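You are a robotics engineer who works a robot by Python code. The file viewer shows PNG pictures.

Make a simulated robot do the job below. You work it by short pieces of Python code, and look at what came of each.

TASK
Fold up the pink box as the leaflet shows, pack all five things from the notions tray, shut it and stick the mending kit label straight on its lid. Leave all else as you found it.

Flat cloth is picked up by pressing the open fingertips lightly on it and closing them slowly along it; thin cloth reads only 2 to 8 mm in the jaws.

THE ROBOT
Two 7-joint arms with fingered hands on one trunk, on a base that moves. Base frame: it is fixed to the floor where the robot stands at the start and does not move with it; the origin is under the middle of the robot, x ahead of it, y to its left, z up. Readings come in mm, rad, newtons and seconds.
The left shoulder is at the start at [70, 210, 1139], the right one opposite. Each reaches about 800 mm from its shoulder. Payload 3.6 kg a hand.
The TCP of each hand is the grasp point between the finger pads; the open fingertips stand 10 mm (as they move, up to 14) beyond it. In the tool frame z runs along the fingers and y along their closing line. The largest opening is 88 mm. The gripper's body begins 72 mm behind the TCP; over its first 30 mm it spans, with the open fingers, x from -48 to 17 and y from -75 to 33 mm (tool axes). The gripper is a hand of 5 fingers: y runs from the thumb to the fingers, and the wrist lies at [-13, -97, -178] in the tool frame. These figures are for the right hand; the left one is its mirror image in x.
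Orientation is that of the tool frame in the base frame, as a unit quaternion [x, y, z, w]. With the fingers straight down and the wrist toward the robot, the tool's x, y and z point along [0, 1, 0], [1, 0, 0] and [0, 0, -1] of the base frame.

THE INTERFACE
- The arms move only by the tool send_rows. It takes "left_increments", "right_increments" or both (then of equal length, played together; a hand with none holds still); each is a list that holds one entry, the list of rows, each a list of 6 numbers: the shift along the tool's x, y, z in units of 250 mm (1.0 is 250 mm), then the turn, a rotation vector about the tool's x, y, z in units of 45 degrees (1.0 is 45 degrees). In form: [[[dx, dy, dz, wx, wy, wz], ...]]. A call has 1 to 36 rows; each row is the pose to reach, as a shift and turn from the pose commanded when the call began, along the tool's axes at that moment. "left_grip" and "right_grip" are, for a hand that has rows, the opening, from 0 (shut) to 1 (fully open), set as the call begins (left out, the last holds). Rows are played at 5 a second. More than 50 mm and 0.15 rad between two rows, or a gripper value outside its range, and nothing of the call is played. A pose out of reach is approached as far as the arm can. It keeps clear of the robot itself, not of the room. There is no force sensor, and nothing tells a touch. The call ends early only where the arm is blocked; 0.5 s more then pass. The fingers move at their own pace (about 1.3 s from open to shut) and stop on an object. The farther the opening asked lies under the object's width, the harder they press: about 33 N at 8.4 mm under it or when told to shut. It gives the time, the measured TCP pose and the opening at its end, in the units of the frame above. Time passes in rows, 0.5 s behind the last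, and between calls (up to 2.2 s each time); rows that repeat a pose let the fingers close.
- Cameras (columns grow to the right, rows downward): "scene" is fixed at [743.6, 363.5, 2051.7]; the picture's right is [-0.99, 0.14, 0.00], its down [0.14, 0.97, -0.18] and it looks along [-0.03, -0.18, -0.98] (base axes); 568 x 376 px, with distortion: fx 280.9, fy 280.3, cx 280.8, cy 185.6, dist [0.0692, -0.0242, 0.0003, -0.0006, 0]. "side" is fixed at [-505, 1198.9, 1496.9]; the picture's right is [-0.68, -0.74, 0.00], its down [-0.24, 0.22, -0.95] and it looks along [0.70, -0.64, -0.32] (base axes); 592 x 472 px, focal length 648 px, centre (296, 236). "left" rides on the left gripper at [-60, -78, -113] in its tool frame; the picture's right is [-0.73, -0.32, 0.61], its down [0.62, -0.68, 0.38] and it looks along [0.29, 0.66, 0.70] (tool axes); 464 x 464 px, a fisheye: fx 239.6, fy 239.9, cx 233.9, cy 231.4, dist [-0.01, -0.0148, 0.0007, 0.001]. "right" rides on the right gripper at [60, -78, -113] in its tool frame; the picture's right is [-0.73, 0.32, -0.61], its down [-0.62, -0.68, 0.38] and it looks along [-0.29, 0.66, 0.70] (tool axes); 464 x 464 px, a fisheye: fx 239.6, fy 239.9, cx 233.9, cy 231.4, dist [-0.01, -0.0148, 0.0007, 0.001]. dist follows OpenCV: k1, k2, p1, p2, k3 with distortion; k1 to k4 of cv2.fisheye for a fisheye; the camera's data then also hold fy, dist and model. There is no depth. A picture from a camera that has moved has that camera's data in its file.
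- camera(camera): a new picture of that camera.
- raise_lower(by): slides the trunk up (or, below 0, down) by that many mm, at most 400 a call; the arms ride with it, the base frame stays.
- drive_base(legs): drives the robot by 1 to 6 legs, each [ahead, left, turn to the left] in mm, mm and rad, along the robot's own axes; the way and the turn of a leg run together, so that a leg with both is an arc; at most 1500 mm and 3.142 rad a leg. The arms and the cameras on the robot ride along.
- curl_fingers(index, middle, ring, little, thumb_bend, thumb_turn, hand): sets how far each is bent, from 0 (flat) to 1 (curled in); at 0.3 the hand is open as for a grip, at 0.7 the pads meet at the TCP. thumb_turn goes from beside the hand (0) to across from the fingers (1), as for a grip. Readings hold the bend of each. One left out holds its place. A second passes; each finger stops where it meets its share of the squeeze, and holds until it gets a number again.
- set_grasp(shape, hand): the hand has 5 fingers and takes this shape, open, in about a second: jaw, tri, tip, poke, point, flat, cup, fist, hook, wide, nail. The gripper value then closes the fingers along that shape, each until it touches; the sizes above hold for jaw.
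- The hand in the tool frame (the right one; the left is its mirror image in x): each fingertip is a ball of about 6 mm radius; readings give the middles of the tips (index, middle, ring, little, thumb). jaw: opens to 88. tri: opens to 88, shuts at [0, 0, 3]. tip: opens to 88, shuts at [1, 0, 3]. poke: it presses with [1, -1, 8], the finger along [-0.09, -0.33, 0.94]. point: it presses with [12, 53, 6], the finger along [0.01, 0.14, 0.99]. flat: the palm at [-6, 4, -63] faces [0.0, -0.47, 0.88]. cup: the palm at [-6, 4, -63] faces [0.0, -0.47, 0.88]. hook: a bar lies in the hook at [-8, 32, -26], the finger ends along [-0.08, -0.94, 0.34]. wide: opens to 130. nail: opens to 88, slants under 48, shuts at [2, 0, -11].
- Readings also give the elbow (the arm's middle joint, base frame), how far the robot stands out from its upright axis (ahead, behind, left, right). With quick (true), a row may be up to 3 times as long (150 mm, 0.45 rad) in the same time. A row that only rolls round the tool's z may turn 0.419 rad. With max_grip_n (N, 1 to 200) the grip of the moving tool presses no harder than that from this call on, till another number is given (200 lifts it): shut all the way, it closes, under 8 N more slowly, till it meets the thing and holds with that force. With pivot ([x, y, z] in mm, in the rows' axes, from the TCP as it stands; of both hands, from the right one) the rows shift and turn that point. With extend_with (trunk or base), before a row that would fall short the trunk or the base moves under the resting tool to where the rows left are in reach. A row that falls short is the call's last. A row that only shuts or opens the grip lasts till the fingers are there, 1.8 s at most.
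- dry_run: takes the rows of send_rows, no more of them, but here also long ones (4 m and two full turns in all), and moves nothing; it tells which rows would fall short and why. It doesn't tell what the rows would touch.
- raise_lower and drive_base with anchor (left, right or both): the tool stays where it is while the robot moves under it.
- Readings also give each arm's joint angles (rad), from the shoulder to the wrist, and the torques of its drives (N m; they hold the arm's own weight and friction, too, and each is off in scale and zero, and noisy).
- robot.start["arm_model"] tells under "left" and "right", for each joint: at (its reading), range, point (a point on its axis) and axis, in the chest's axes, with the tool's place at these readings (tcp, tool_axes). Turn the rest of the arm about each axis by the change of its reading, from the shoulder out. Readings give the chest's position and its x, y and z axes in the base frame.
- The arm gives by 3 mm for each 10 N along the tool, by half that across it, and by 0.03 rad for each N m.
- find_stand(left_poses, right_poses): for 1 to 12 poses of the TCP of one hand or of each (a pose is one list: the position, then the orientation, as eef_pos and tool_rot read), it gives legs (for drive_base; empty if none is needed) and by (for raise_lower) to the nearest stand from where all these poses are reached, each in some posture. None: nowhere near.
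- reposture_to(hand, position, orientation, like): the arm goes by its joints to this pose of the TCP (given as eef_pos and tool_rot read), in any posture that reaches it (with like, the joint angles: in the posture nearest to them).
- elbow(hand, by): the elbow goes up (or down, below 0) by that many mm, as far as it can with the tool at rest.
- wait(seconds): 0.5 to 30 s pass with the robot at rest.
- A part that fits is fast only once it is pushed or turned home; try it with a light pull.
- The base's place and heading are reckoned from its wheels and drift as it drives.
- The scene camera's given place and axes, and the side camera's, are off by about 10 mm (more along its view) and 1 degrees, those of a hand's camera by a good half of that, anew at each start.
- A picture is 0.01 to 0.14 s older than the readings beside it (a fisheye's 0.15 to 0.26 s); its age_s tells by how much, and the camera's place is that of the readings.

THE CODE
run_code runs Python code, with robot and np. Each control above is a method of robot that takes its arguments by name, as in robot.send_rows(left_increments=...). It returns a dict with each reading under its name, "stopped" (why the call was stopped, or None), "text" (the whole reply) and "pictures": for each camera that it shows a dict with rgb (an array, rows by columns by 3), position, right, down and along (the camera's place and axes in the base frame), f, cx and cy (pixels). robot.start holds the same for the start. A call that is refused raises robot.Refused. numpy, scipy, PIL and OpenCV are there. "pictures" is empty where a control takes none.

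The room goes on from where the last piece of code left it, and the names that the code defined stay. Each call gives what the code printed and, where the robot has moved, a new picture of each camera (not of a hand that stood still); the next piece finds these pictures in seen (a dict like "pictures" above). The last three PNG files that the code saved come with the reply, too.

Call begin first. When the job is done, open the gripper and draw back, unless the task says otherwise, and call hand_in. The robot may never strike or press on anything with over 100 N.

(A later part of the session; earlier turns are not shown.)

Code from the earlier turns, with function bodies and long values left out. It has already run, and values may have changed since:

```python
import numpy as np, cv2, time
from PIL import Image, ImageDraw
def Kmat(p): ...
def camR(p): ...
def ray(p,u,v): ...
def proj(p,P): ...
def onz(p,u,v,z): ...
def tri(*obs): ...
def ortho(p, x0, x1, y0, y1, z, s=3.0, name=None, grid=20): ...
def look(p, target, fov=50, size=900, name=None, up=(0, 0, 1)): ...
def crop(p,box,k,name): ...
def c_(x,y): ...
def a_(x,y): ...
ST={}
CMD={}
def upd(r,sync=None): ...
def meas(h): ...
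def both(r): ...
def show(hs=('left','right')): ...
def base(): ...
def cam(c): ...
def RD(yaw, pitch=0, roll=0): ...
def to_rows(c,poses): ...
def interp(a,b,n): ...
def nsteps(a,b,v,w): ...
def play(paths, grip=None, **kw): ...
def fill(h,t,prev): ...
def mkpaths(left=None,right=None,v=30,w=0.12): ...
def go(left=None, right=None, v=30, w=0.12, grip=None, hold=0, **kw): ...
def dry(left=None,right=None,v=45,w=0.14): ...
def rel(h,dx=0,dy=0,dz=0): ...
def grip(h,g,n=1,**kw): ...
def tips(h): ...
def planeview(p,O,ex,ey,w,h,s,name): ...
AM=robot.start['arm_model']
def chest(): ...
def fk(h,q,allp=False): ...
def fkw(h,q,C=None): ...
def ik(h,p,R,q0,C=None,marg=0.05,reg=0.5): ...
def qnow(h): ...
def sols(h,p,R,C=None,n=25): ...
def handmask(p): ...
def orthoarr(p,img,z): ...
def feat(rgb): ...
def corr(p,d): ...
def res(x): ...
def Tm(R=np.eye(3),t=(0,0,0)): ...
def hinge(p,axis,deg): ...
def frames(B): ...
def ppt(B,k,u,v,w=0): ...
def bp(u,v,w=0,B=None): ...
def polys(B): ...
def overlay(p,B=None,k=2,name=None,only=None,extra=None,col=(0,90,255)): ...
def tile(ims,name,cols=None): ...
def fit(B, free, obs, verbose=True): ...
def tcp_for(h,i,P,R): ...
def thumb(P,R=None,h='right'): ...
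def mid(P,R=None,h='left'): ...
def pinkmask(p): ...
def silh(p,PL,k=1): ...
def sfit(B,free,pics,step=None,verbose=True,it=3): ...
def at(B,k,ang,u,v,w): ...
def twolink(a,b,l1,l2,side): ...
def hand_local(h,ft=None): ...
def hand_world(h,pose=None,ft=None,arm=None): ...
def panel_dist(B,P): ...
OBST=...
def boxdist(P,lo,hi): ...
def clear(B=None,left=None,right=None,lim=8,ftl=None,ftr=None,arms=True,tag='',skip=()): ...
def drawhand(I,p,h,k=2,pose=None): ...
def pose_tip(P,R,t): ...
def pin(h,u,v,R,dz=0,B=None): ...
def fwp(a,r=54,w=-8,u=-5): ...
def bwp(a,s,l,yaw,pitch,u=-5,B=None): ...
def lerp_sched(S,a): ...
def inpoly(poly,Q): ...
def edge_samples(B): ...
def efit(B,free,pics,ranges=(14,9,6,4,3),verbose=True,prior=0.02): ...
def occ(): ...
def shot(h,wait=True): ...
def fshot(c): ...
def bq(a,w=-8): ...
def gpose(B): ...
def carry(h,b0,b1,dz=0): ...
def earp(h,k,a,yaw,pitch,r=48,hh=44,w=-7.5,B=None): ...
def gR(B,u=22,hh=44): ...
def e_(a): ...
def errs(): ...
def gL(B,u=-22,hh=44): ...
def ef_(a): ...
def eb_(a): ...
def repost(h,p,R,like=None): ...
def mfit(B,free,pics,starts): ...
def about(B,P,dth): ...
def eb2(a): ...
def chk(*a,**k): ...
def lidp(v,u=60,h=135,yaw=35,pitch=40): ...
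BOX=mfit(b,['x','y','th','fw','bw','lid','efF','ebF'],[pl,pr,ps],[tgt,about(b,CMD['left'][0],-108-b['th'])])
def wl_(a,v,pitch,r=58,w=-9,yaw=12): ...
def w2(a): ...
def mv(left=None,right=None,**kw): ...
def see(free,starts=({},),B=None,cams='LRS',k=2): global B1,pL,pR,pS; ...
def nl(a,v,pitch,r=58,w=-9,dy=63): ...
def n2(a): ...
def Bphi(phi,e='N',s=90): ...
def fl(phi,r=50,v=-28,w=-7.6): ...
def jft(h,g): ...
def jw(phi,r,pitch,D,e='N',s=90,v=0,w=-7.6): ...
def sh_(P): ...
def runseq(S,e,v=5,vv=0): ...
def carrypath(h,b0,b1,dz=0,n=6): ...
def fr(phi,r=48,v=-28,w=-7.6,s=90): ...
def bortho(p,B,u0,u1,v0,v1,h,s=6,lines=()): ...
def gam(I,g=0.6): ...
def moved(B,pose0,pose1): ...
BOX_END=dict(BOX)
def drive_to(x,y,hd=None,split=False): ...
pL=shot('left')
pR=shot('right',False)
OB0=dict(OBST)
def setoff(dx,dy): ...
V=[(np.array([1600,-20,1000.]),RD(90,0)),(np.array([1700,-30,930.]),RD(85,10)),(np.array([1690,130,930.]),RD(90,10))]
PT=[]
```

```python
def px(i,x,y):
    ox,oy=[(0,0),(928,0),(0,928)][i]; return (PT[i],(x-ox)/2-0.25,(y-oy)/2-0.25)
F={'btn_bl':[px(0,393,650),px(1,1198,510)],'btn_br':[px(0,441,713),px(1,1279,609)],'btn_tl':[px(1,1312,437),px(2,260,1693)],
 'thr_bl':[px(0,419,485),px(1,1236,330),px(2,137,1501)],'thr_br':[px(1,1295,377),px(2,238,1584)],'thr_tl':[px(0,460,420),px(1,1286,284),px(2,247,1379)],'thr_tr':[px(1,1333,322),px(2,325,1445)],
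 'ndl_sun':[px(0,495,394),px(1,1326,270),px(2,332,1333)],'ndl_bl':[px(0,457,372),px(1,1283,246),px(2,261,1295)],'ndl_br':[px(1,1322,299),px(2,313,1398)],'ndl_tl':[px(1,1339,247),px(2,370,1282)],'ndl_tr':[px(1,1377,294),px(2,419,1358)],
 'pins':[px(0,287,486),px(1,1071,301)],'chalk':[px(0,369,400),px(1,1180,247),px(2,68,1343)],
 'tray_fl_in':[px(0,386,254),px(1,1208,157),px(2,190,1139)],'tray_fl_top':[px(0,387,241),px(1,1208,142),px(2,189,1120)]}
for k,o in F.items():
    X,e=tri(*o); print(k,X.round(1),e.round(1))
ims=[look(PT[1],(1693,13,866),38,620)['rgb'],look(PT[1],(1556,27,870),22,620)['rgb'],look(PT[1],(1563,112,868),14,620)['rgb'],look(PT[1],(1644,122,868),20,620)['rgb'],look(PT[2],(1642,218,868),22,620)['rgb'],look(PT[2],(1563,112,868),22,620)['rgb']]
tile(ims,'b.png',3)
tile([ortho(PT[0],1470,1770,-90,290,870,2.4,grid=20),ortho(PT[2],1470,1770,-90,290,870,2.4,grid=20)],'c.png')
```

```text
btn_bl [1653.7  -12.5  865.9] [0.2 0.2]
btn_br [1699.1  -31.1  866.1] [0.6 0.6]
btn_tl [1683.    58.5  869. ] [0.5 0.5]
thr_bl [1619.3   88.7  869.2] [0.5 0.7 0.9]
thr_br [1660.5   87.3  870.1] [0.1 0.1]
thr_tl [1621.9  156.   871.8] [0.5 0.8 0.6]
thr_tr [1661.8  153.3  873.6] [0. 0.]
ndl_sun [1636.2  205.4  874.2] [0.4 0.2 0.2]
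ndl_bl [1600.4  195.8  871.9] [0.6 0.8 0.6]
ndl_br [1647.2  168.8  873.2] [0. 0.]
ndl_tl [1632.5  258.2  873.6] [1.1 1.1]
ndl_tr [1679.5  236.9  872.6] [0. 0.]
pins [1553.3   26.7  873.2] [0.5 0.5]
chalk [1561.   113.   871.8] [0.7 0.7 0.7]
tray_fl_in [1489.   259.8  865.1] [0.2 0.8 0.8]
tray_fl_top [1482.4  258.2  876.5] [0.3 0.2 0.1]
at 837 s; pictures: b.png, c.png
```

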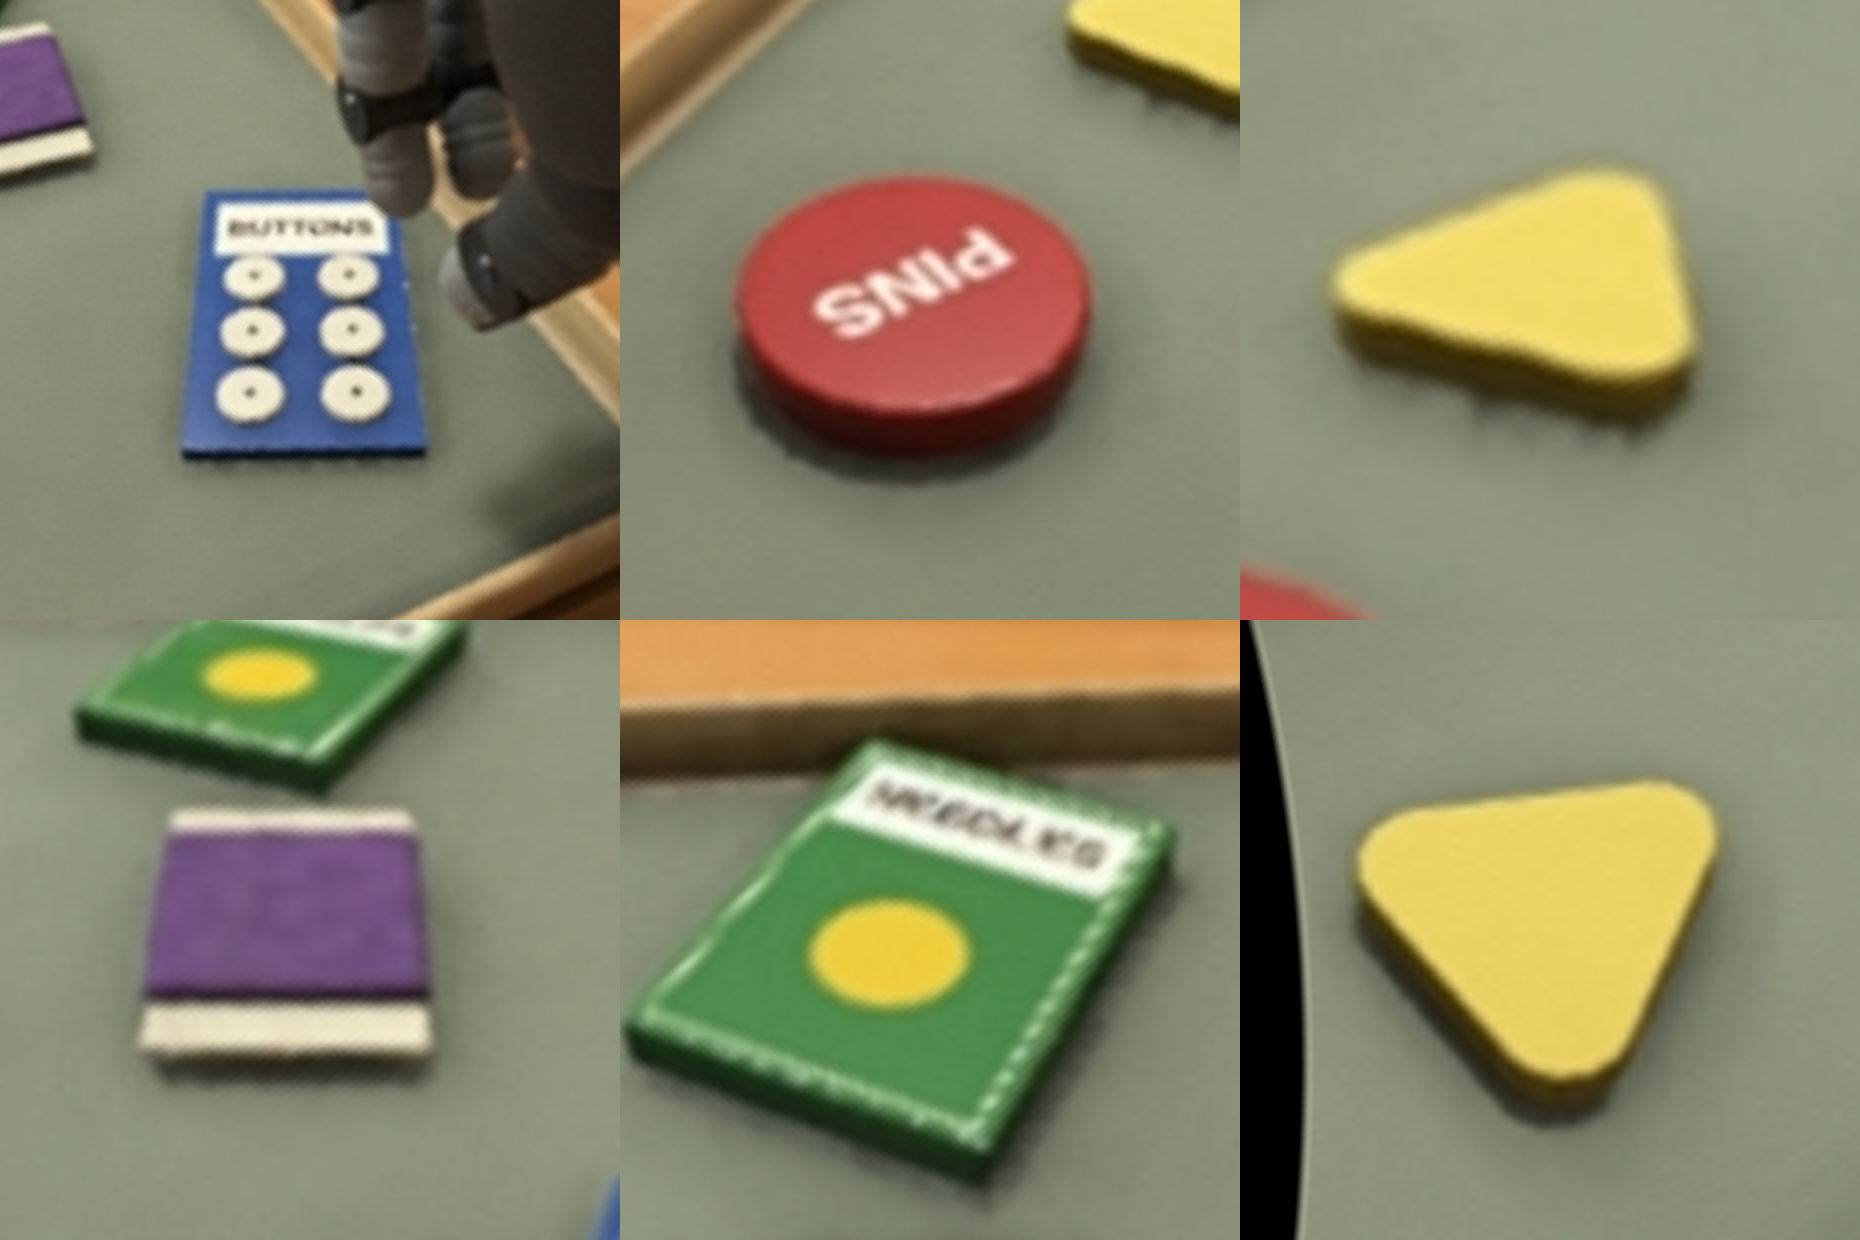

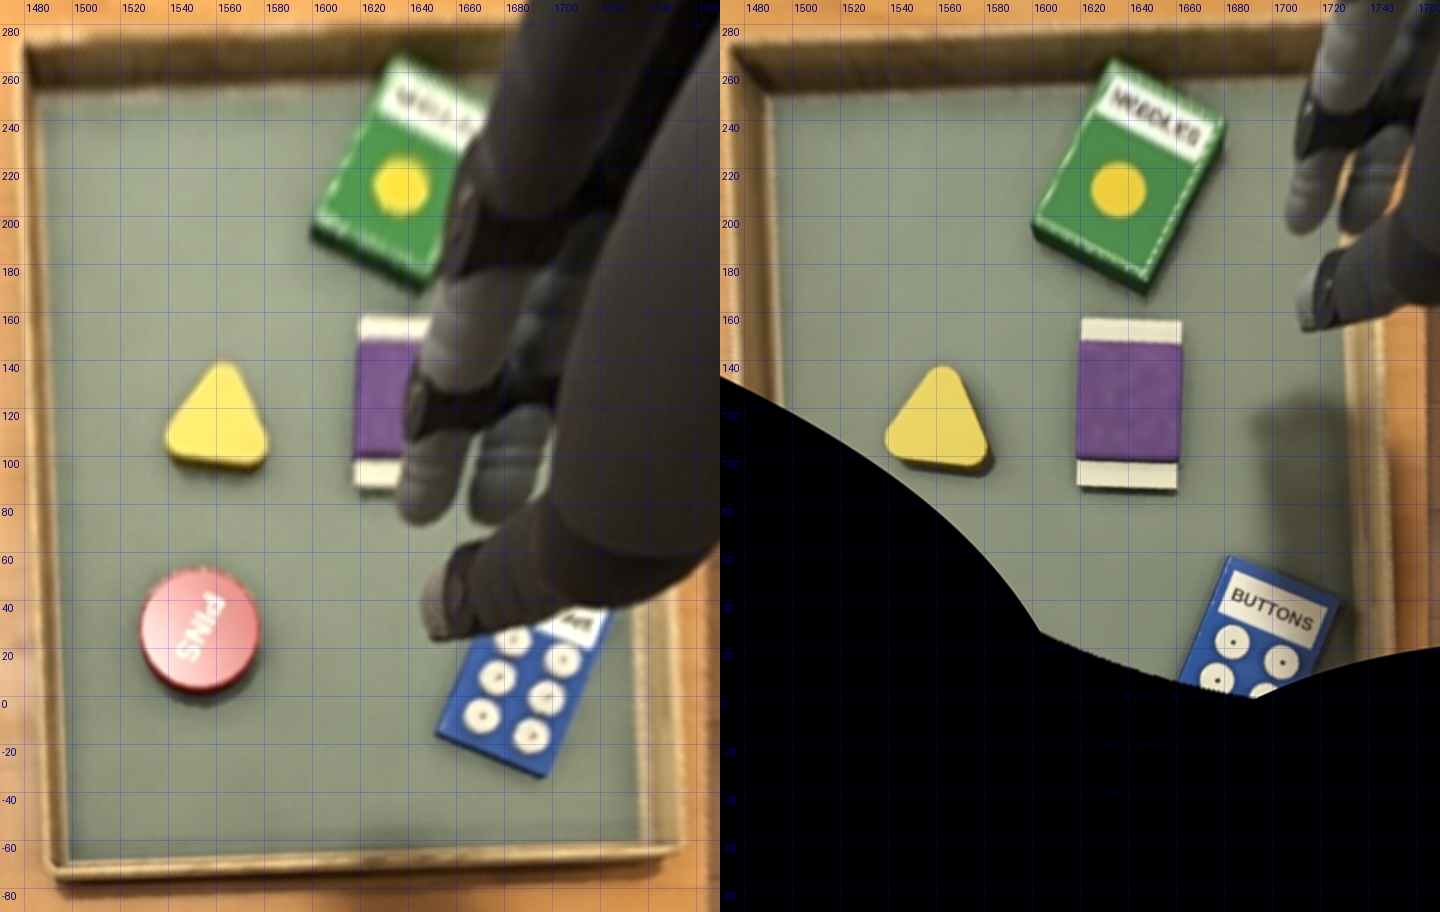

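```python
IT={'needles':dict(c=(1640,215),ax=63,w=53,l=72,top=872.5),'buttons':dict(c=(1691,13.5),ax=67.6,w=49,l=76,top=867),'thread':dict(c=(1641,122),ax=88.5,w=42,l=70,top=872),'tin':dict(c=(1553.5,26.5),ax=0,w=50,l=50,top=874),'chalk':dict(c=(1561,117),ax=-5,w=42,l=43,top=871)}
def rectpts(it):
    a=np.radians(it['ax']); e=np.array([np.cos(a),np.sin(a),0]); n=np.array([-e[1],e[0],0]); c=np.array([*it['c'],it['top']])
    return np.array([c+i*e*it['l']/2+j*n*it['w']/2 for i,j in ((-1,-1),(1,-1),(1,1),(-1,1))])
def drawpoly(I,p,P,k=1,col=(255,0,0)):
    Q=np.vstack([np.linspace(P[i],P[(i+1)%len(P)],8) for i in range(len(P))]); ImageDraw.Draw(I).line([tuple((u+.5)*k) for u in proj(p,Q)],fill=col,width=1); return I
def hoverview(it,name='b.png',ztip=870.5,h='right'):
    global pR
    pR=shot(h); c=np.array([*it['c'],it['top']]); x,y=it['c']
    I=ortho(pR,x-70,x+70,y-70,y+70,it['top'],6,grid=10); D=ImageDraw.Draw(I)
    f=lambda P:((P[0]-x+70)*6,(y+70-P[1])*6)
    P=rectpts(it); D.line([f(q) for q in list(P)+[P[0]]],fill=(255,0,0))
    for t in tips(h):
        u,v=f(t); D.ellipse([u-36,v-36,u+36,v+36],outline=(0,255,255))
    tile([I,look(pR,c+[0,0,10],50,840)['rgb']],name)
    print('tips',tips(h).round(1).tolist(),'w',ST[h+'_grip_width'])
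mv(right=[rel('right',dz=25)],v=20)
upd(robot.set_grasp(shape='tri',hand='right'))
grip('right',70/88,2)
print(ST['right_fingertips'])
it=IT['needles']; Rg=RD(it['ax']+90,0)
P=np.array([*it['c'],915.])-Rg.apply([-1,0,0])
clear(BOX,right=(P,Rg),lim=30)
mv(right=[(P+[0,0,30],Rg),P],v=20,w=0.1)
show(['right']); hoverview(it)
```

```text
[[7.4, 39.9, 3.7], [-8.1, 40.4, 3.8], [-20.7, -6.8, -46.0], [-30.8, -6.9, -51.4], [0.0, -40.9, 1.1]]
 hands 272 (cam/arm) right IK err 66 q [1.04, 0.2, -1.32, 0.2, 2.08, -0.72, -1.55]
NOT MOVED: right hand would fall short: row 5, 6, 7, 8, 9 (row 5: joint 3 at its end (1 is at the shoulder); short by 3.0 mm and 0.035 rad; no clear posture reaches the last pose from here; it does with the base 100.0 mm ahead and 0.0 to the left and the trunk moved by -150.0; with extend_with the robot looks for a place from which the rows are in reach)
right fingertips at the last pose, as now bent (base frame): [[1601.0, 226
right pos [1689.9  130.1  956. ] err [-0.1  0.1  1. ] rot err deg [ 0.1  0.  -0.2] w 68.5 q [1.21, 0.68, -2.0, 1.25, 0.22, -0.5, 1.72] elb [1818.8, -189.8, 1304.7]
tips [[1682.9, 170.8, 959.7], [1698.2, 170.5, 959.3], [1710.6, 115.3, 1000.1], [1720.2, 113.4, 1006.1], [1691.1, 89.9, 946.7]] w 69.1
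at 841 s; pictures: scene, right, side, b.png
```

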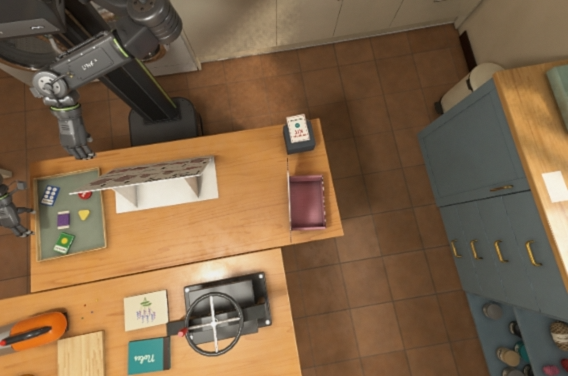

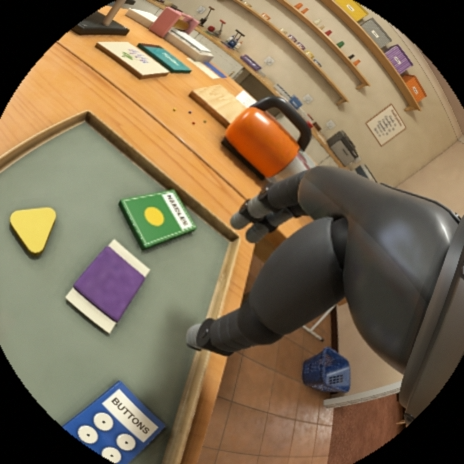

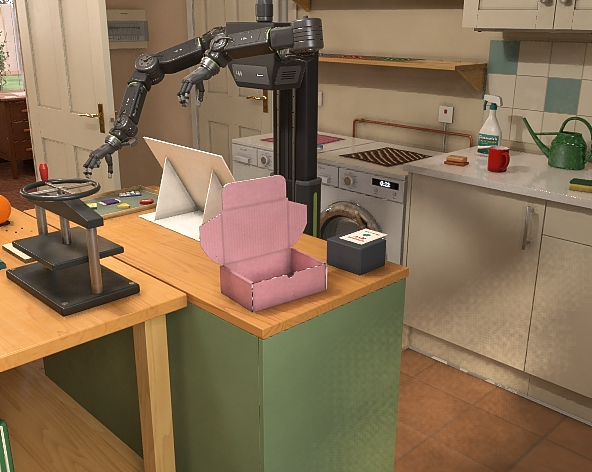

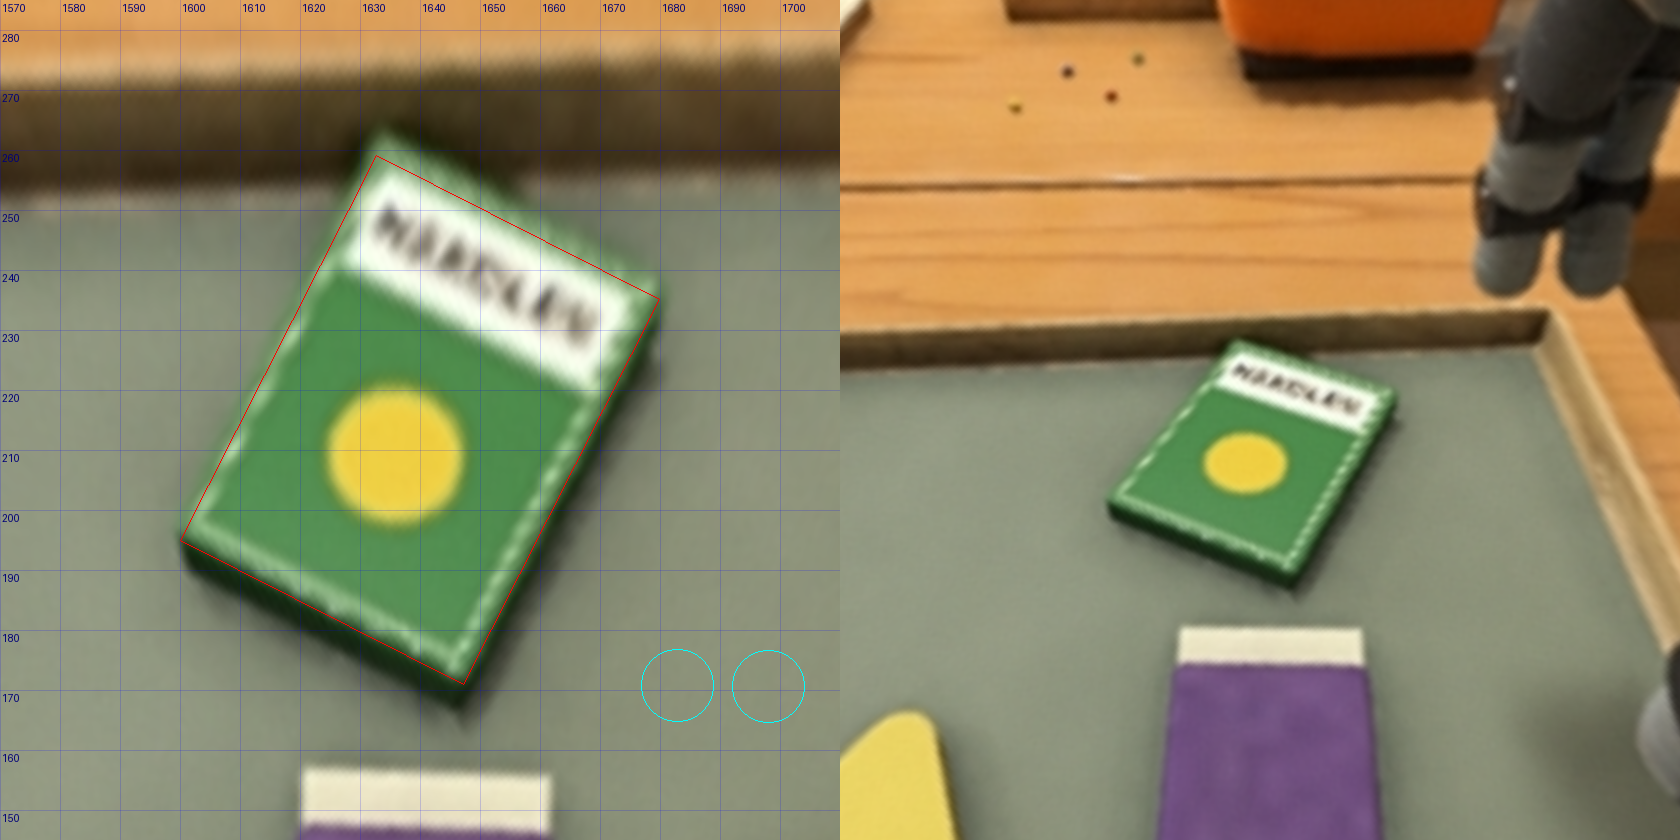

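```python
c,Rc=chest()
_,_,pts=fkw('right',qnow('right')); print(pts.round(0), np.linalg.norm(pts[3]-pts[1]).round(0), np.linalg.norm(pts[5]-pts[3]).round(0)); print(AM['right']['range'])
G={'needles':(np.array([1640,215,874.]),RD(153)),'buttons':(np.array([1691,13.5,874.]),RD(157.6)),'thread':(np.array([1641,122,874.]),RD(178)),'thread2':(np.array([1641,122,874.]),RD(88)),'tin':(np.array([1553,26,874.]),RD(100)),'chalk':(np.array([1561,117,874.]),RD(85))}
q0=np.array([1.6,0.9,-1.8,1.9,1.0,-0.8,0.9])
for dx,dy,dz in ((0,25,-150),(0,25,-220),(80,25,-220),(150,25,-220),(150,25,-150)):
    out=[]
    for k,(P,R) in G.items():
        q,e=ik('right',P,R,q0,C=(c+[dx,dy,dz],Rc),reg=1.); out.append(f'{k}:{e:.0f}/q4={q[3]:.2f}')
    q,e=ik('left',CMD['left'][0]+[dx,dy,0],CMD['left'][1],q0,C=(c+[dx,dy,dz],Rc),reg=1.)
    print((dx,dy,dz),' '.join(out),'left',round(e),q.round(2))
```

```text
[[1578. -424. 1406.]
 [1646. -423. 1406.]
 [1703. -356. 1381.]
 [1817. -188. 1305.]
 [1797. -116. 1243.]
 [1703.    2. 1115.]
 [1703.   42. 1077.]] 308.0 293.0
[[-1.15192, 2.96706], [-0.40143, 2.56563], [-2.56563, 2.56563], [0.03491, 2.51327], [-2.86234, 2.86234], [-1.41372, 1.41372], [-3.00197, 3.00197]]
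(0, 25, -150) needles:15/q4=0.20 buttons:0/q4=1.60 thread:0/q4=0.78 thread2:0/q4=1.54 tin:0/q4=1.90 chalk:0/q4=1.53 left 0 [ 2.   0.9 -1.6  2.1  1.4 -1.3  1. ]
(0, 25, -220) needles:1/q4=0.22 buttons:0/q4=1.73 thread:0/q4=0.99 thread2:0/q4=1.67 tin:0/q4=2.04 chalk:0/q4=1.66 left 0 [ 2.2  0.8 -1.6  2.   1.6 -1.4  0.9]
(80, 25, -220) needles:0/q4=0.44 buttons:0/q4=1.82 thread:0/q4=1.05 thread2:0/q4=1.64 tin:0/q4=1.94 chalk:0/q4=1.55 left 0 [ 2.2  0.8 -1.6  2.   1.6 -1.4  0.9]
(150, 25, -220) needles:0/q4=0.34 buttons:0/q4=1.84 thread:0/q4=1.03 thread2:0/q4=1.55 tin:0/q4=1.81 chalk:0/q4=1.39 left 0 [ 2.2  0.8 -1.6  2.   1.6 -1.4  0.9]
(150, 25, -150) needles:14/q4=0.20 buttons:0/q4=1.70 thread:0/q4=0.83 thread2:0/q4=1.42 tin:0/q4=1.67 chalk:0/q4=1.25 left 0 [ 2.   0.9 -1.6  2.1  1.4 -1.3  1. ]
at 841 s; pictures: none, as the robot has not moved
```

```python
mv(left=[(np.array([1300,-10,1250.]),RD(80,35))],right=[(np.array([1690,60,990.]),RD(100,5))],v=20)
both(robot.raise_lower(by=-250,anchor='both')); base(); show()
drive_to(1434+80,-494+25)
show()
it=IT['needles']; Rg=RD(it['ax']+90,0)
P=np.array([*it['c'],915.])
d=dry(right=[(P+[0,0,30],Rg),P,P-[0,0,42]])
```

```text
t 844.3 base [1434.0, -493.7, 1.571] chest [1435.3, -492.2, 1379.8] out [615.0, 267.0, 528.0, 514.0] trunk [-912.0, 28.0]
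left pos [1299.7  -12.1 1247.9] err [0. 0. 0.] rot err deg [0. 0. 0.] w 34.2 q [1.67, 1.04, -1.86, 2.51, 0.15, -1.26, 1.65] elb [974.5, -247.2, 1390.8]
right pos [1690.1   59.4  991.5] err [0. 0. 0.] rot err deg [0. 0. 0.] w 69.1 q [1.49, 0.91, -2.2, 1.69, 0.38, -0.52, 1.52] elb [1871.0, -218.7, 1343.2]
t 846.1 base [1516.1, -473.3, 1.573] chest [1515.5, -467.3, 1380.2] out [615.0, 267.0, 529.0, 513.0] trunk [-914.0, 26.0]
left pos [1382.1   14.  1248.6] err [0. 0. 0.] rot err deg [0. 0. 0.] w 34.2 q [1.67, 1.04, -1.86, 2.51, 0.14, -1.26, 1.65] elb [1053.9, -221.4, 1390.1]
right pos [1771.7   86.7  991.8] err [0. 0. 0.] rot err deg [0. 0. 0.] w 69.1 q [1.49, 0.9, -2.2, 1.69, 0.38, -0.52, 1.52] elb [1953.1, -190.9, 1343.4]
right hand would fall short: row 7, 8, 9 (row 7: the arm is stretched; short by 29.0 mm and 0.14 rad; the last pose is in reach with the trunk moved by -200.0 mm; with extend_with the robot looks for a place from which the rows are in reach)
right fingertips at the last pose, as now bent (base frame): [[1601.0, 227.0, 870.0], [1607.0, 240.0, 869.0], [1655.0, 230.0, 919.0], [1660.0, 238.0, 925.0], [1677.0, 197.0, 871.0]]
at 846 s; pictures: scene, right, left, side
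```

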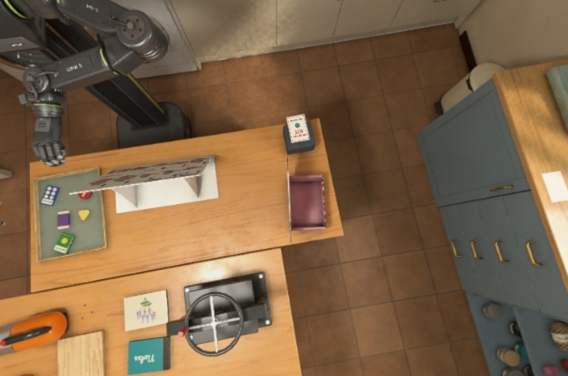

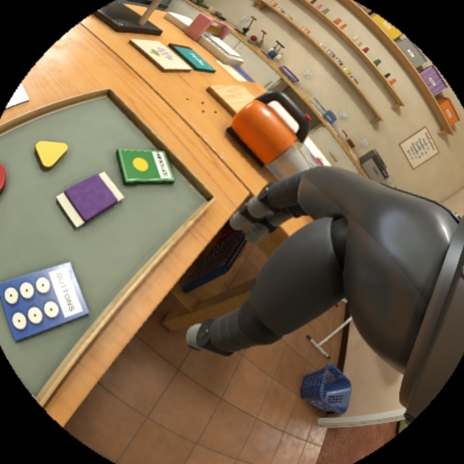

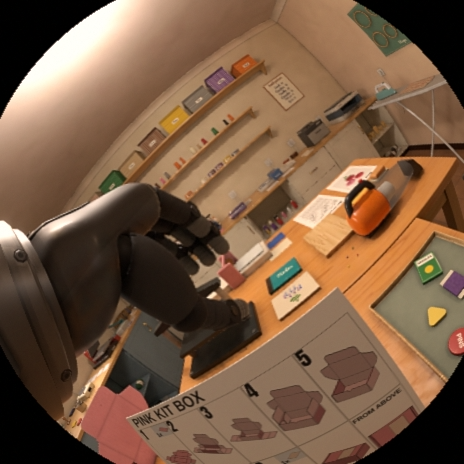

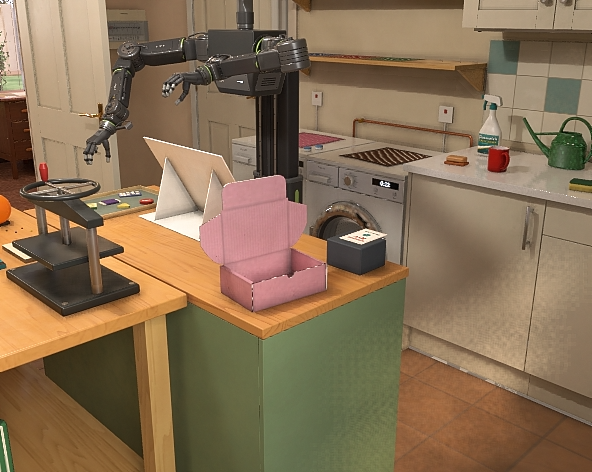

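```python
mv(left=[(np.array([1330,150,1270.]),RD(88,35))],v=20)
r=both(robot.raise_lower(by=-220,anchor='both')); base(); show()
d=dry(right=[(P+[0,0,30],Rg),P,P-[0,0,42]])
```

```text
t 852.1 base [1516.1, -473.2, 1.573] chest [1516.4, -467.7, 1159.6] out [654.0, 267.0, 489.0, 538.0] trunk [-694.0, 246.0]
left pos [1330.9  150.7 1271.1] err [0. 0. 0.] rot err deg [0. 0. 0.] w 34.2 q [2.15, 0.85, -1.67, 1.79, 0.96, -1.08, 1.1] elb [1094.9, -208.5, 1278.7]
right pos [1771.9   86.4  991.1] err [0. 0. 0.] rot err deg [0. 0. 0.] w 69.1 q [2.2, 1.02, -2.37, 1.96, 1.16, -0.7, 0.98] elb [1975.4, -238.3, 1251.2]
every row is in reach
right fingertips at the last pose, as now bent (base frame): [[1600.0, 227.0, 871.0], [1607.0, 240.0, 870.0], [1655.0, 231.0, 920.0], [1660.0, 238.0, 926.0], [1677.0, 197.0, 872.0]]
at 852 s; pictures: scene, left, side
```

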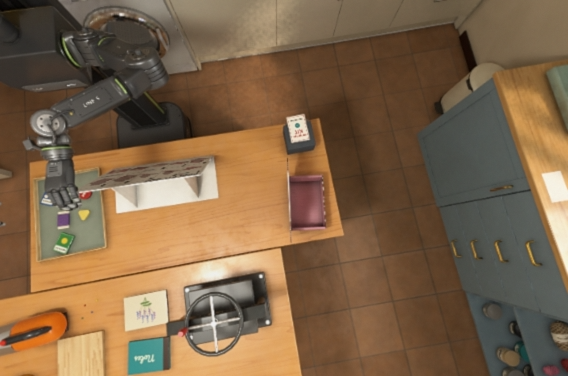

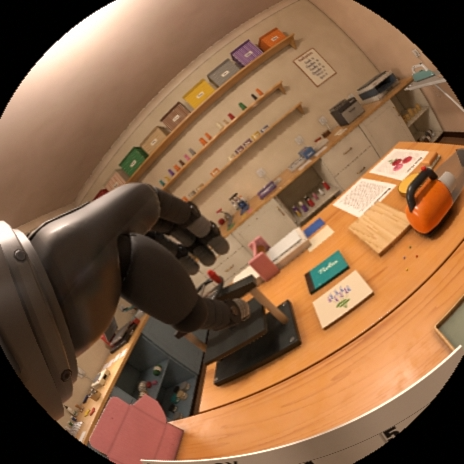

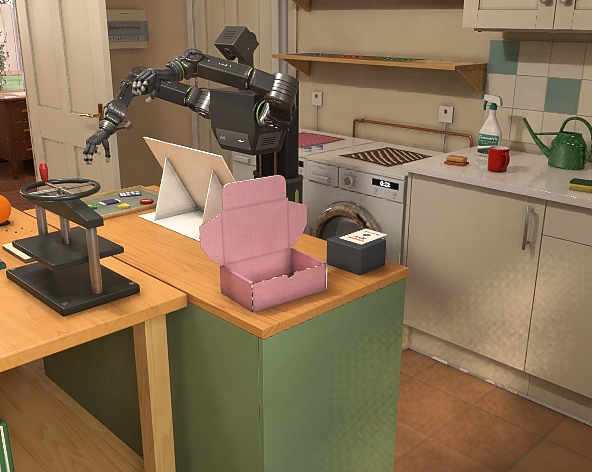

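```python
mv(right=[(P+[0,0,40],Rg),P],v=20,w=0.1)
show(['right']); hoverview(it)
```

```text
right pos [1639.7  215.2  914.5] err [-0.3  0.2 -0.5] rot err deg [-0.2  0.1 -0.1] w 69.1 q [1.48, 0.34, -1.66, 0.68, 2.13, -1.0, -0.94] elb [1799.7, -101.2, 1127.7]
tips [[1600.4, 227.4, 911.2], [1607.6, 240.9, 910.9], [1655.5, 230.8, 960.6], [1660.5, 239.1, 966.8], [1677.2, 197.8, 912.6]] w 69.1
at 856 s; pictures: scene, right, side, b.png
```

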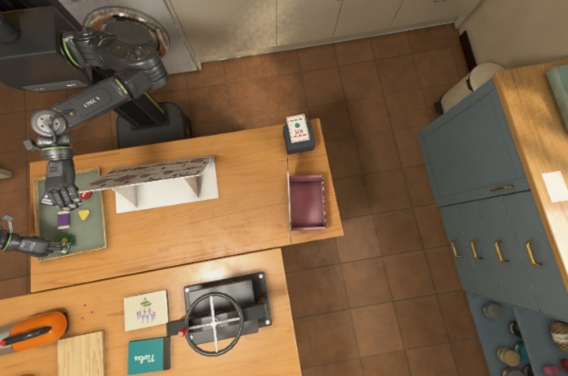

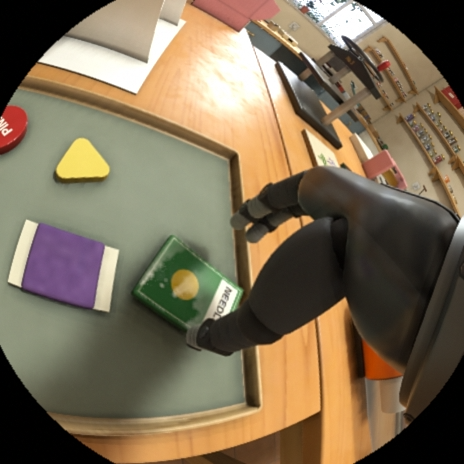

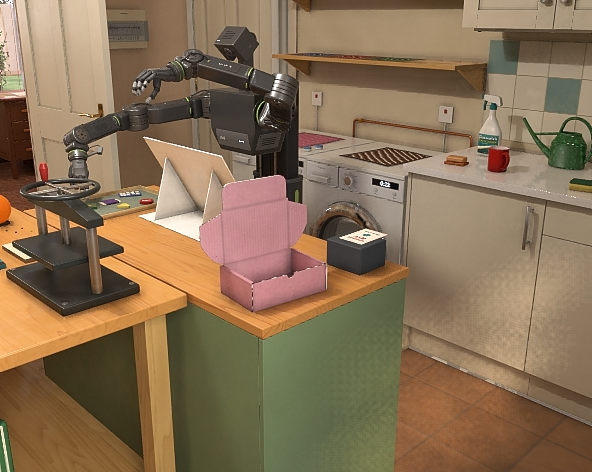

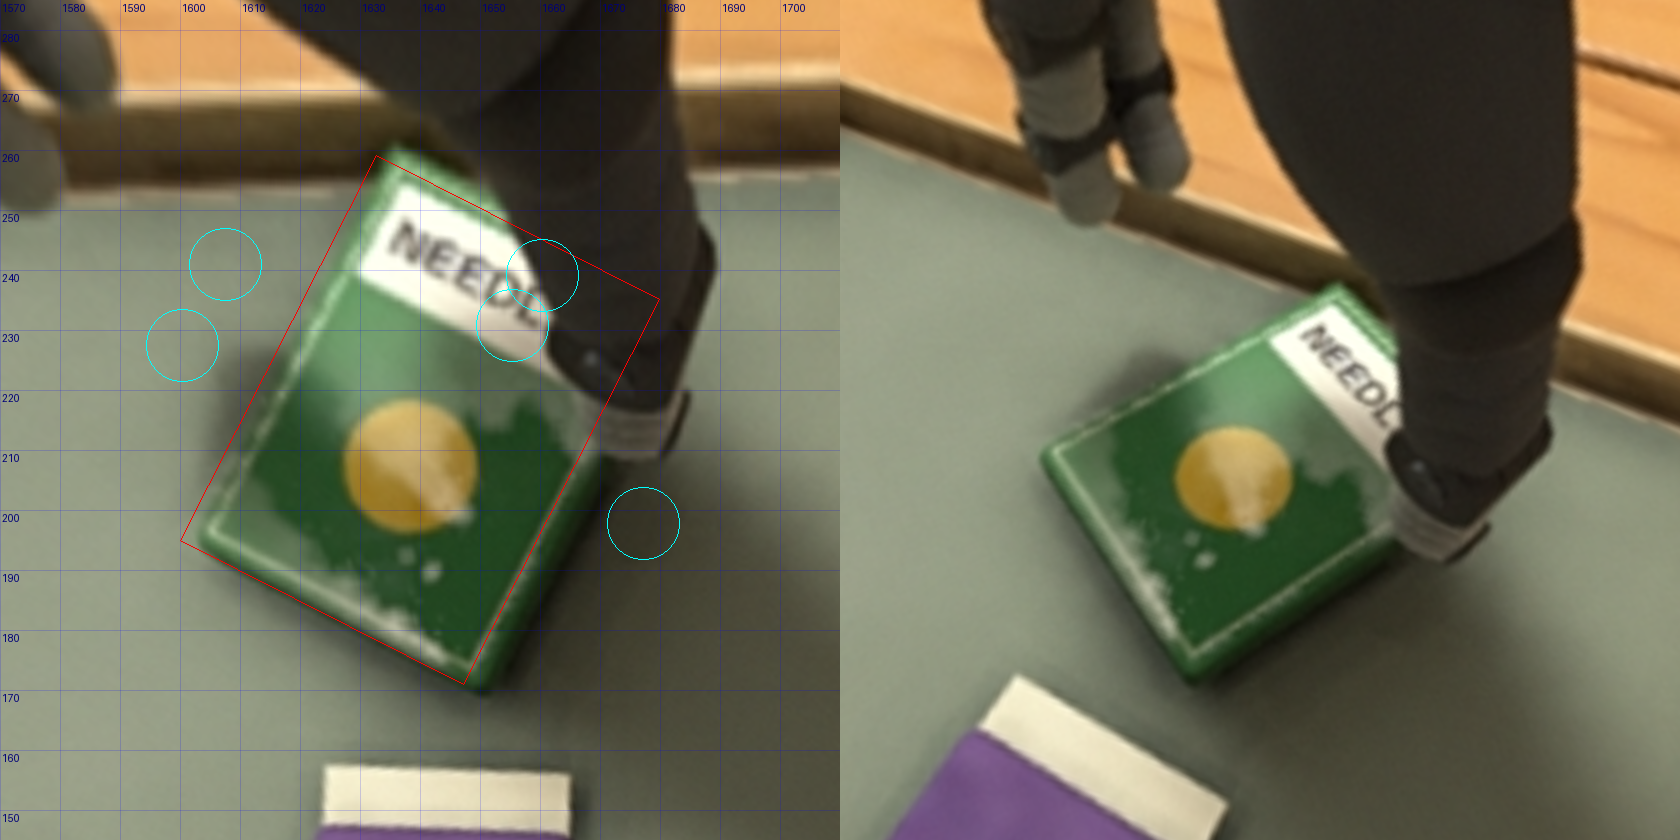

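```python
def descend(h,xy,R,z0,z1,step=1.5,thr=2.2):
    mv(**{h:[(np.array([*xy,z0]),R)]},v=10,hold=1)
    e0=(meas(h)[0]-CMD[h][0])[2]; z=z0; out=[]
    while z>z1+1e-6:
        z=max(z1,z-step); go(**{h:[np.array([*xy,z])]},v=5); e=(meas(h)[0]-CMD[h][0])[2]; out.append((round(z,1),round(float(e),1),round(float(tips(h)[:,2].min()),1)))
        if e-e0>thr: break
    print('e0',round(e0,1),out)
Rg=RD(153,1.5)
descend('right',(1642.3,214.8),Rg,880,871)
show(['right'])
```

```text
e0 -0.4 [(878.5, 0.6, 876.1), (877.0, 1.0, 875.0), (875.5, 1.0, 873.5), (874.0, 0.4, 871.4), (872.5, 0.7, 870.2), (871, 2.1, 870.1)]
right pos [1642.5  214.1  873.1] err [ 0.2 -0.7  2.1] rot err deg [-0.3 -0.3  0.1] w 69.2 q [1.42, 0.31, -1.71, 0.61, 2.23, -0.94, -1.06] elb [1792.3, -100.8, 1110.9]
at 861 s; pictures: scene, right, side
```

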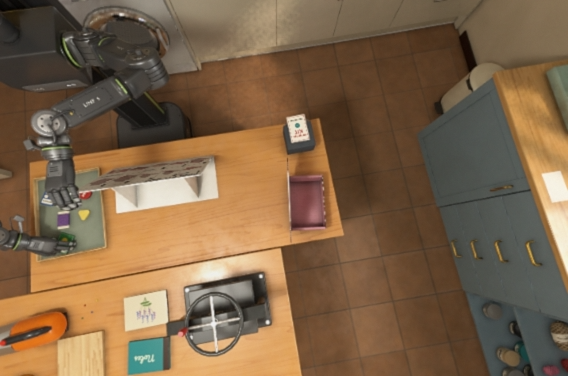

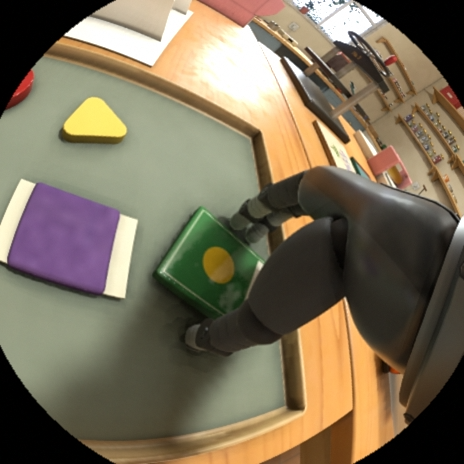

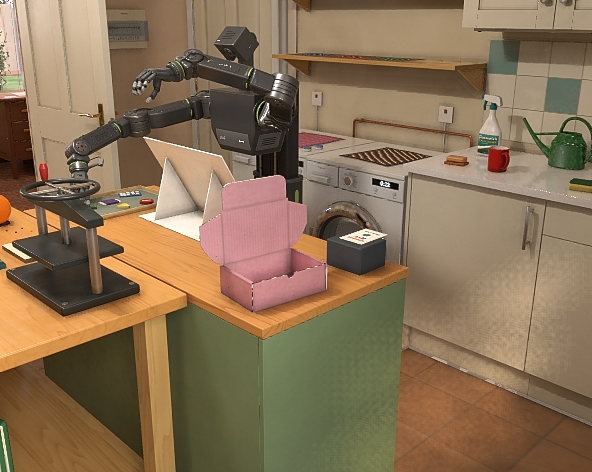

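```python
go(right=[np.array([1642.3,214.8,873.0])],v=5)
grip('right',0,6,max_grip_n=8)
print(ST['right_grip_width'],tips('right').round(1).tolist())
mv(right=[rel('right',dz=25)],v=5)
print(ST['right_grip_width'],ST['right_fingertips'])
pR=shot('right'); look(pR,meas('right')[0],50,800,'b.png'); show(['right'])
```

```text
49.4 [[1613.7, 222.2, 869.6], [1620.6, 235.3, 871.7], [1659.1, 231.6, 926.5], [1664.1, 238.7, 930.9], [1673.0, 200.2, 871.2]]
49.4 [[7.1, 29.4, 4.5], [-7.7, 29.2, 2.4], [-20.6, -3.6, -54.5], [-31.1, -5.7, -59.1], [-0.1, -33.4, 1.6]]
right pos [1641.9  214.6  898.6] err [-0.4 -0.2  0.6] rot err deg [-0.3 -0.3  0.1] w 49.4 q [1.47, 0.34, -1.71, 0.67, 2.2, -0.96, -1.0] elb [1802.0, -100.0, 1124.9]
at 866 s; pictures: scene, right, side, b.png
```

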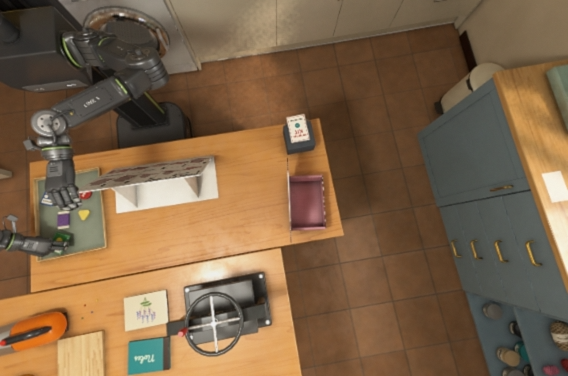

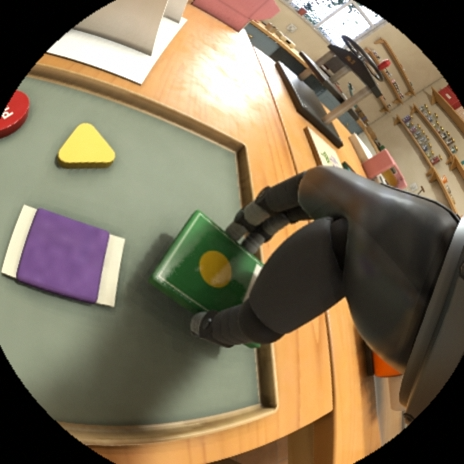

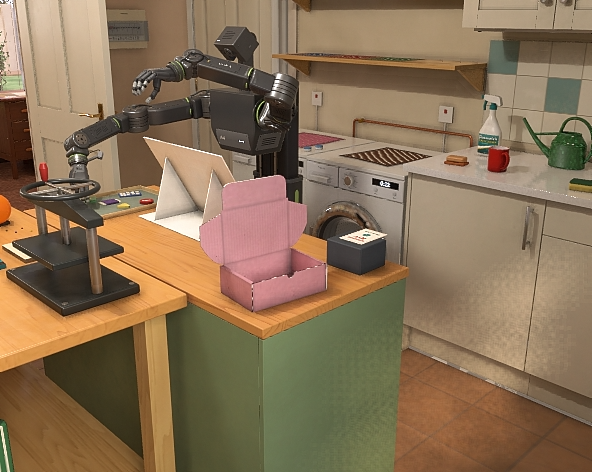

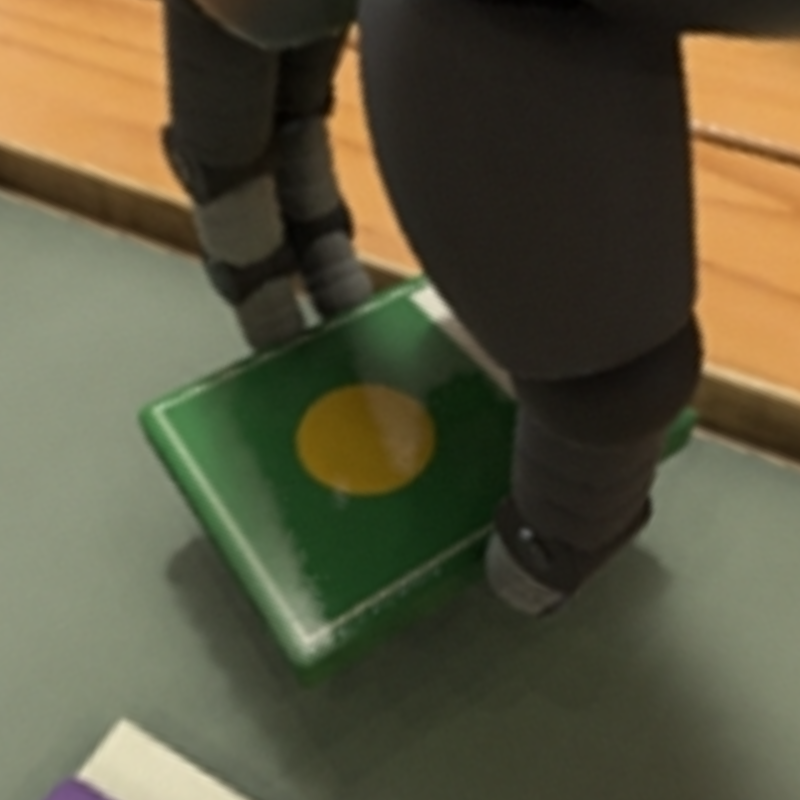

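```python
def carry_pose(yaw=75):
    X,Y,H=ST['robot x, y, heading']; return (np.array([X+190,Y+560,1010.]),RD(yaw,0))
def to_box(x=400,y=-480):
    if not mv(right=[rel('right',dz=max(0,960-CMD['right'][0][2])),carry_pose()],v=14,w=0.08): return False
    both(robot.raise_lower(by=225))
    print('w',ST['right_grip_width'],'zR',meas('right')[0][2],'zL',meas('left')[0][2])
    if meas('right')[0][2]<1200: return False
    drive_to(x,y,np.pi/2); print('w',ST['right_grip_width']); return True
if to_box():
    BOX.update(x=630,y=221,th=-96.3)
    see(['x','y','th'],[{},dict(x=650),dict(x=610),dict(y=240),dict(y=200)],cams='R')
show()
```

```text
w 48.8 zR 1235.3 zL 1494.7
t 880.6 base [384.5, -462.6, 1.549] chest [384.5, -460.1, 1383.4] out [654.0, 267.0, 491.0, 475.0] trunk [-918.0, 22.0]
w 49.7
{'x': 634.7, 'y': 223.9, 'th': -97.5} 301.0
left pos [ 214.6  161.7 1494.4] err [ 0.8 -2.4 -0.1] rot err deg [0.  0.1 0. ] w 34.2 q [2.15, 0.85, -1.67, 1.79, 0.96, -1.08, 1.1] elb [-28.8, -191.6, 1502.2]
right pos [ 587.8   89.1 1236.6] err [1.6 0.  0.1] rot err deg [-0.1  0.   0. ] w 49.7 q [2.1, 0.75, -2.14, 1.93, 1.19, -1.16, 1.53] elb [792.6, -183.2, 1490.5]
at 881 s; pictures: scene, right, left, side, a.png
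```

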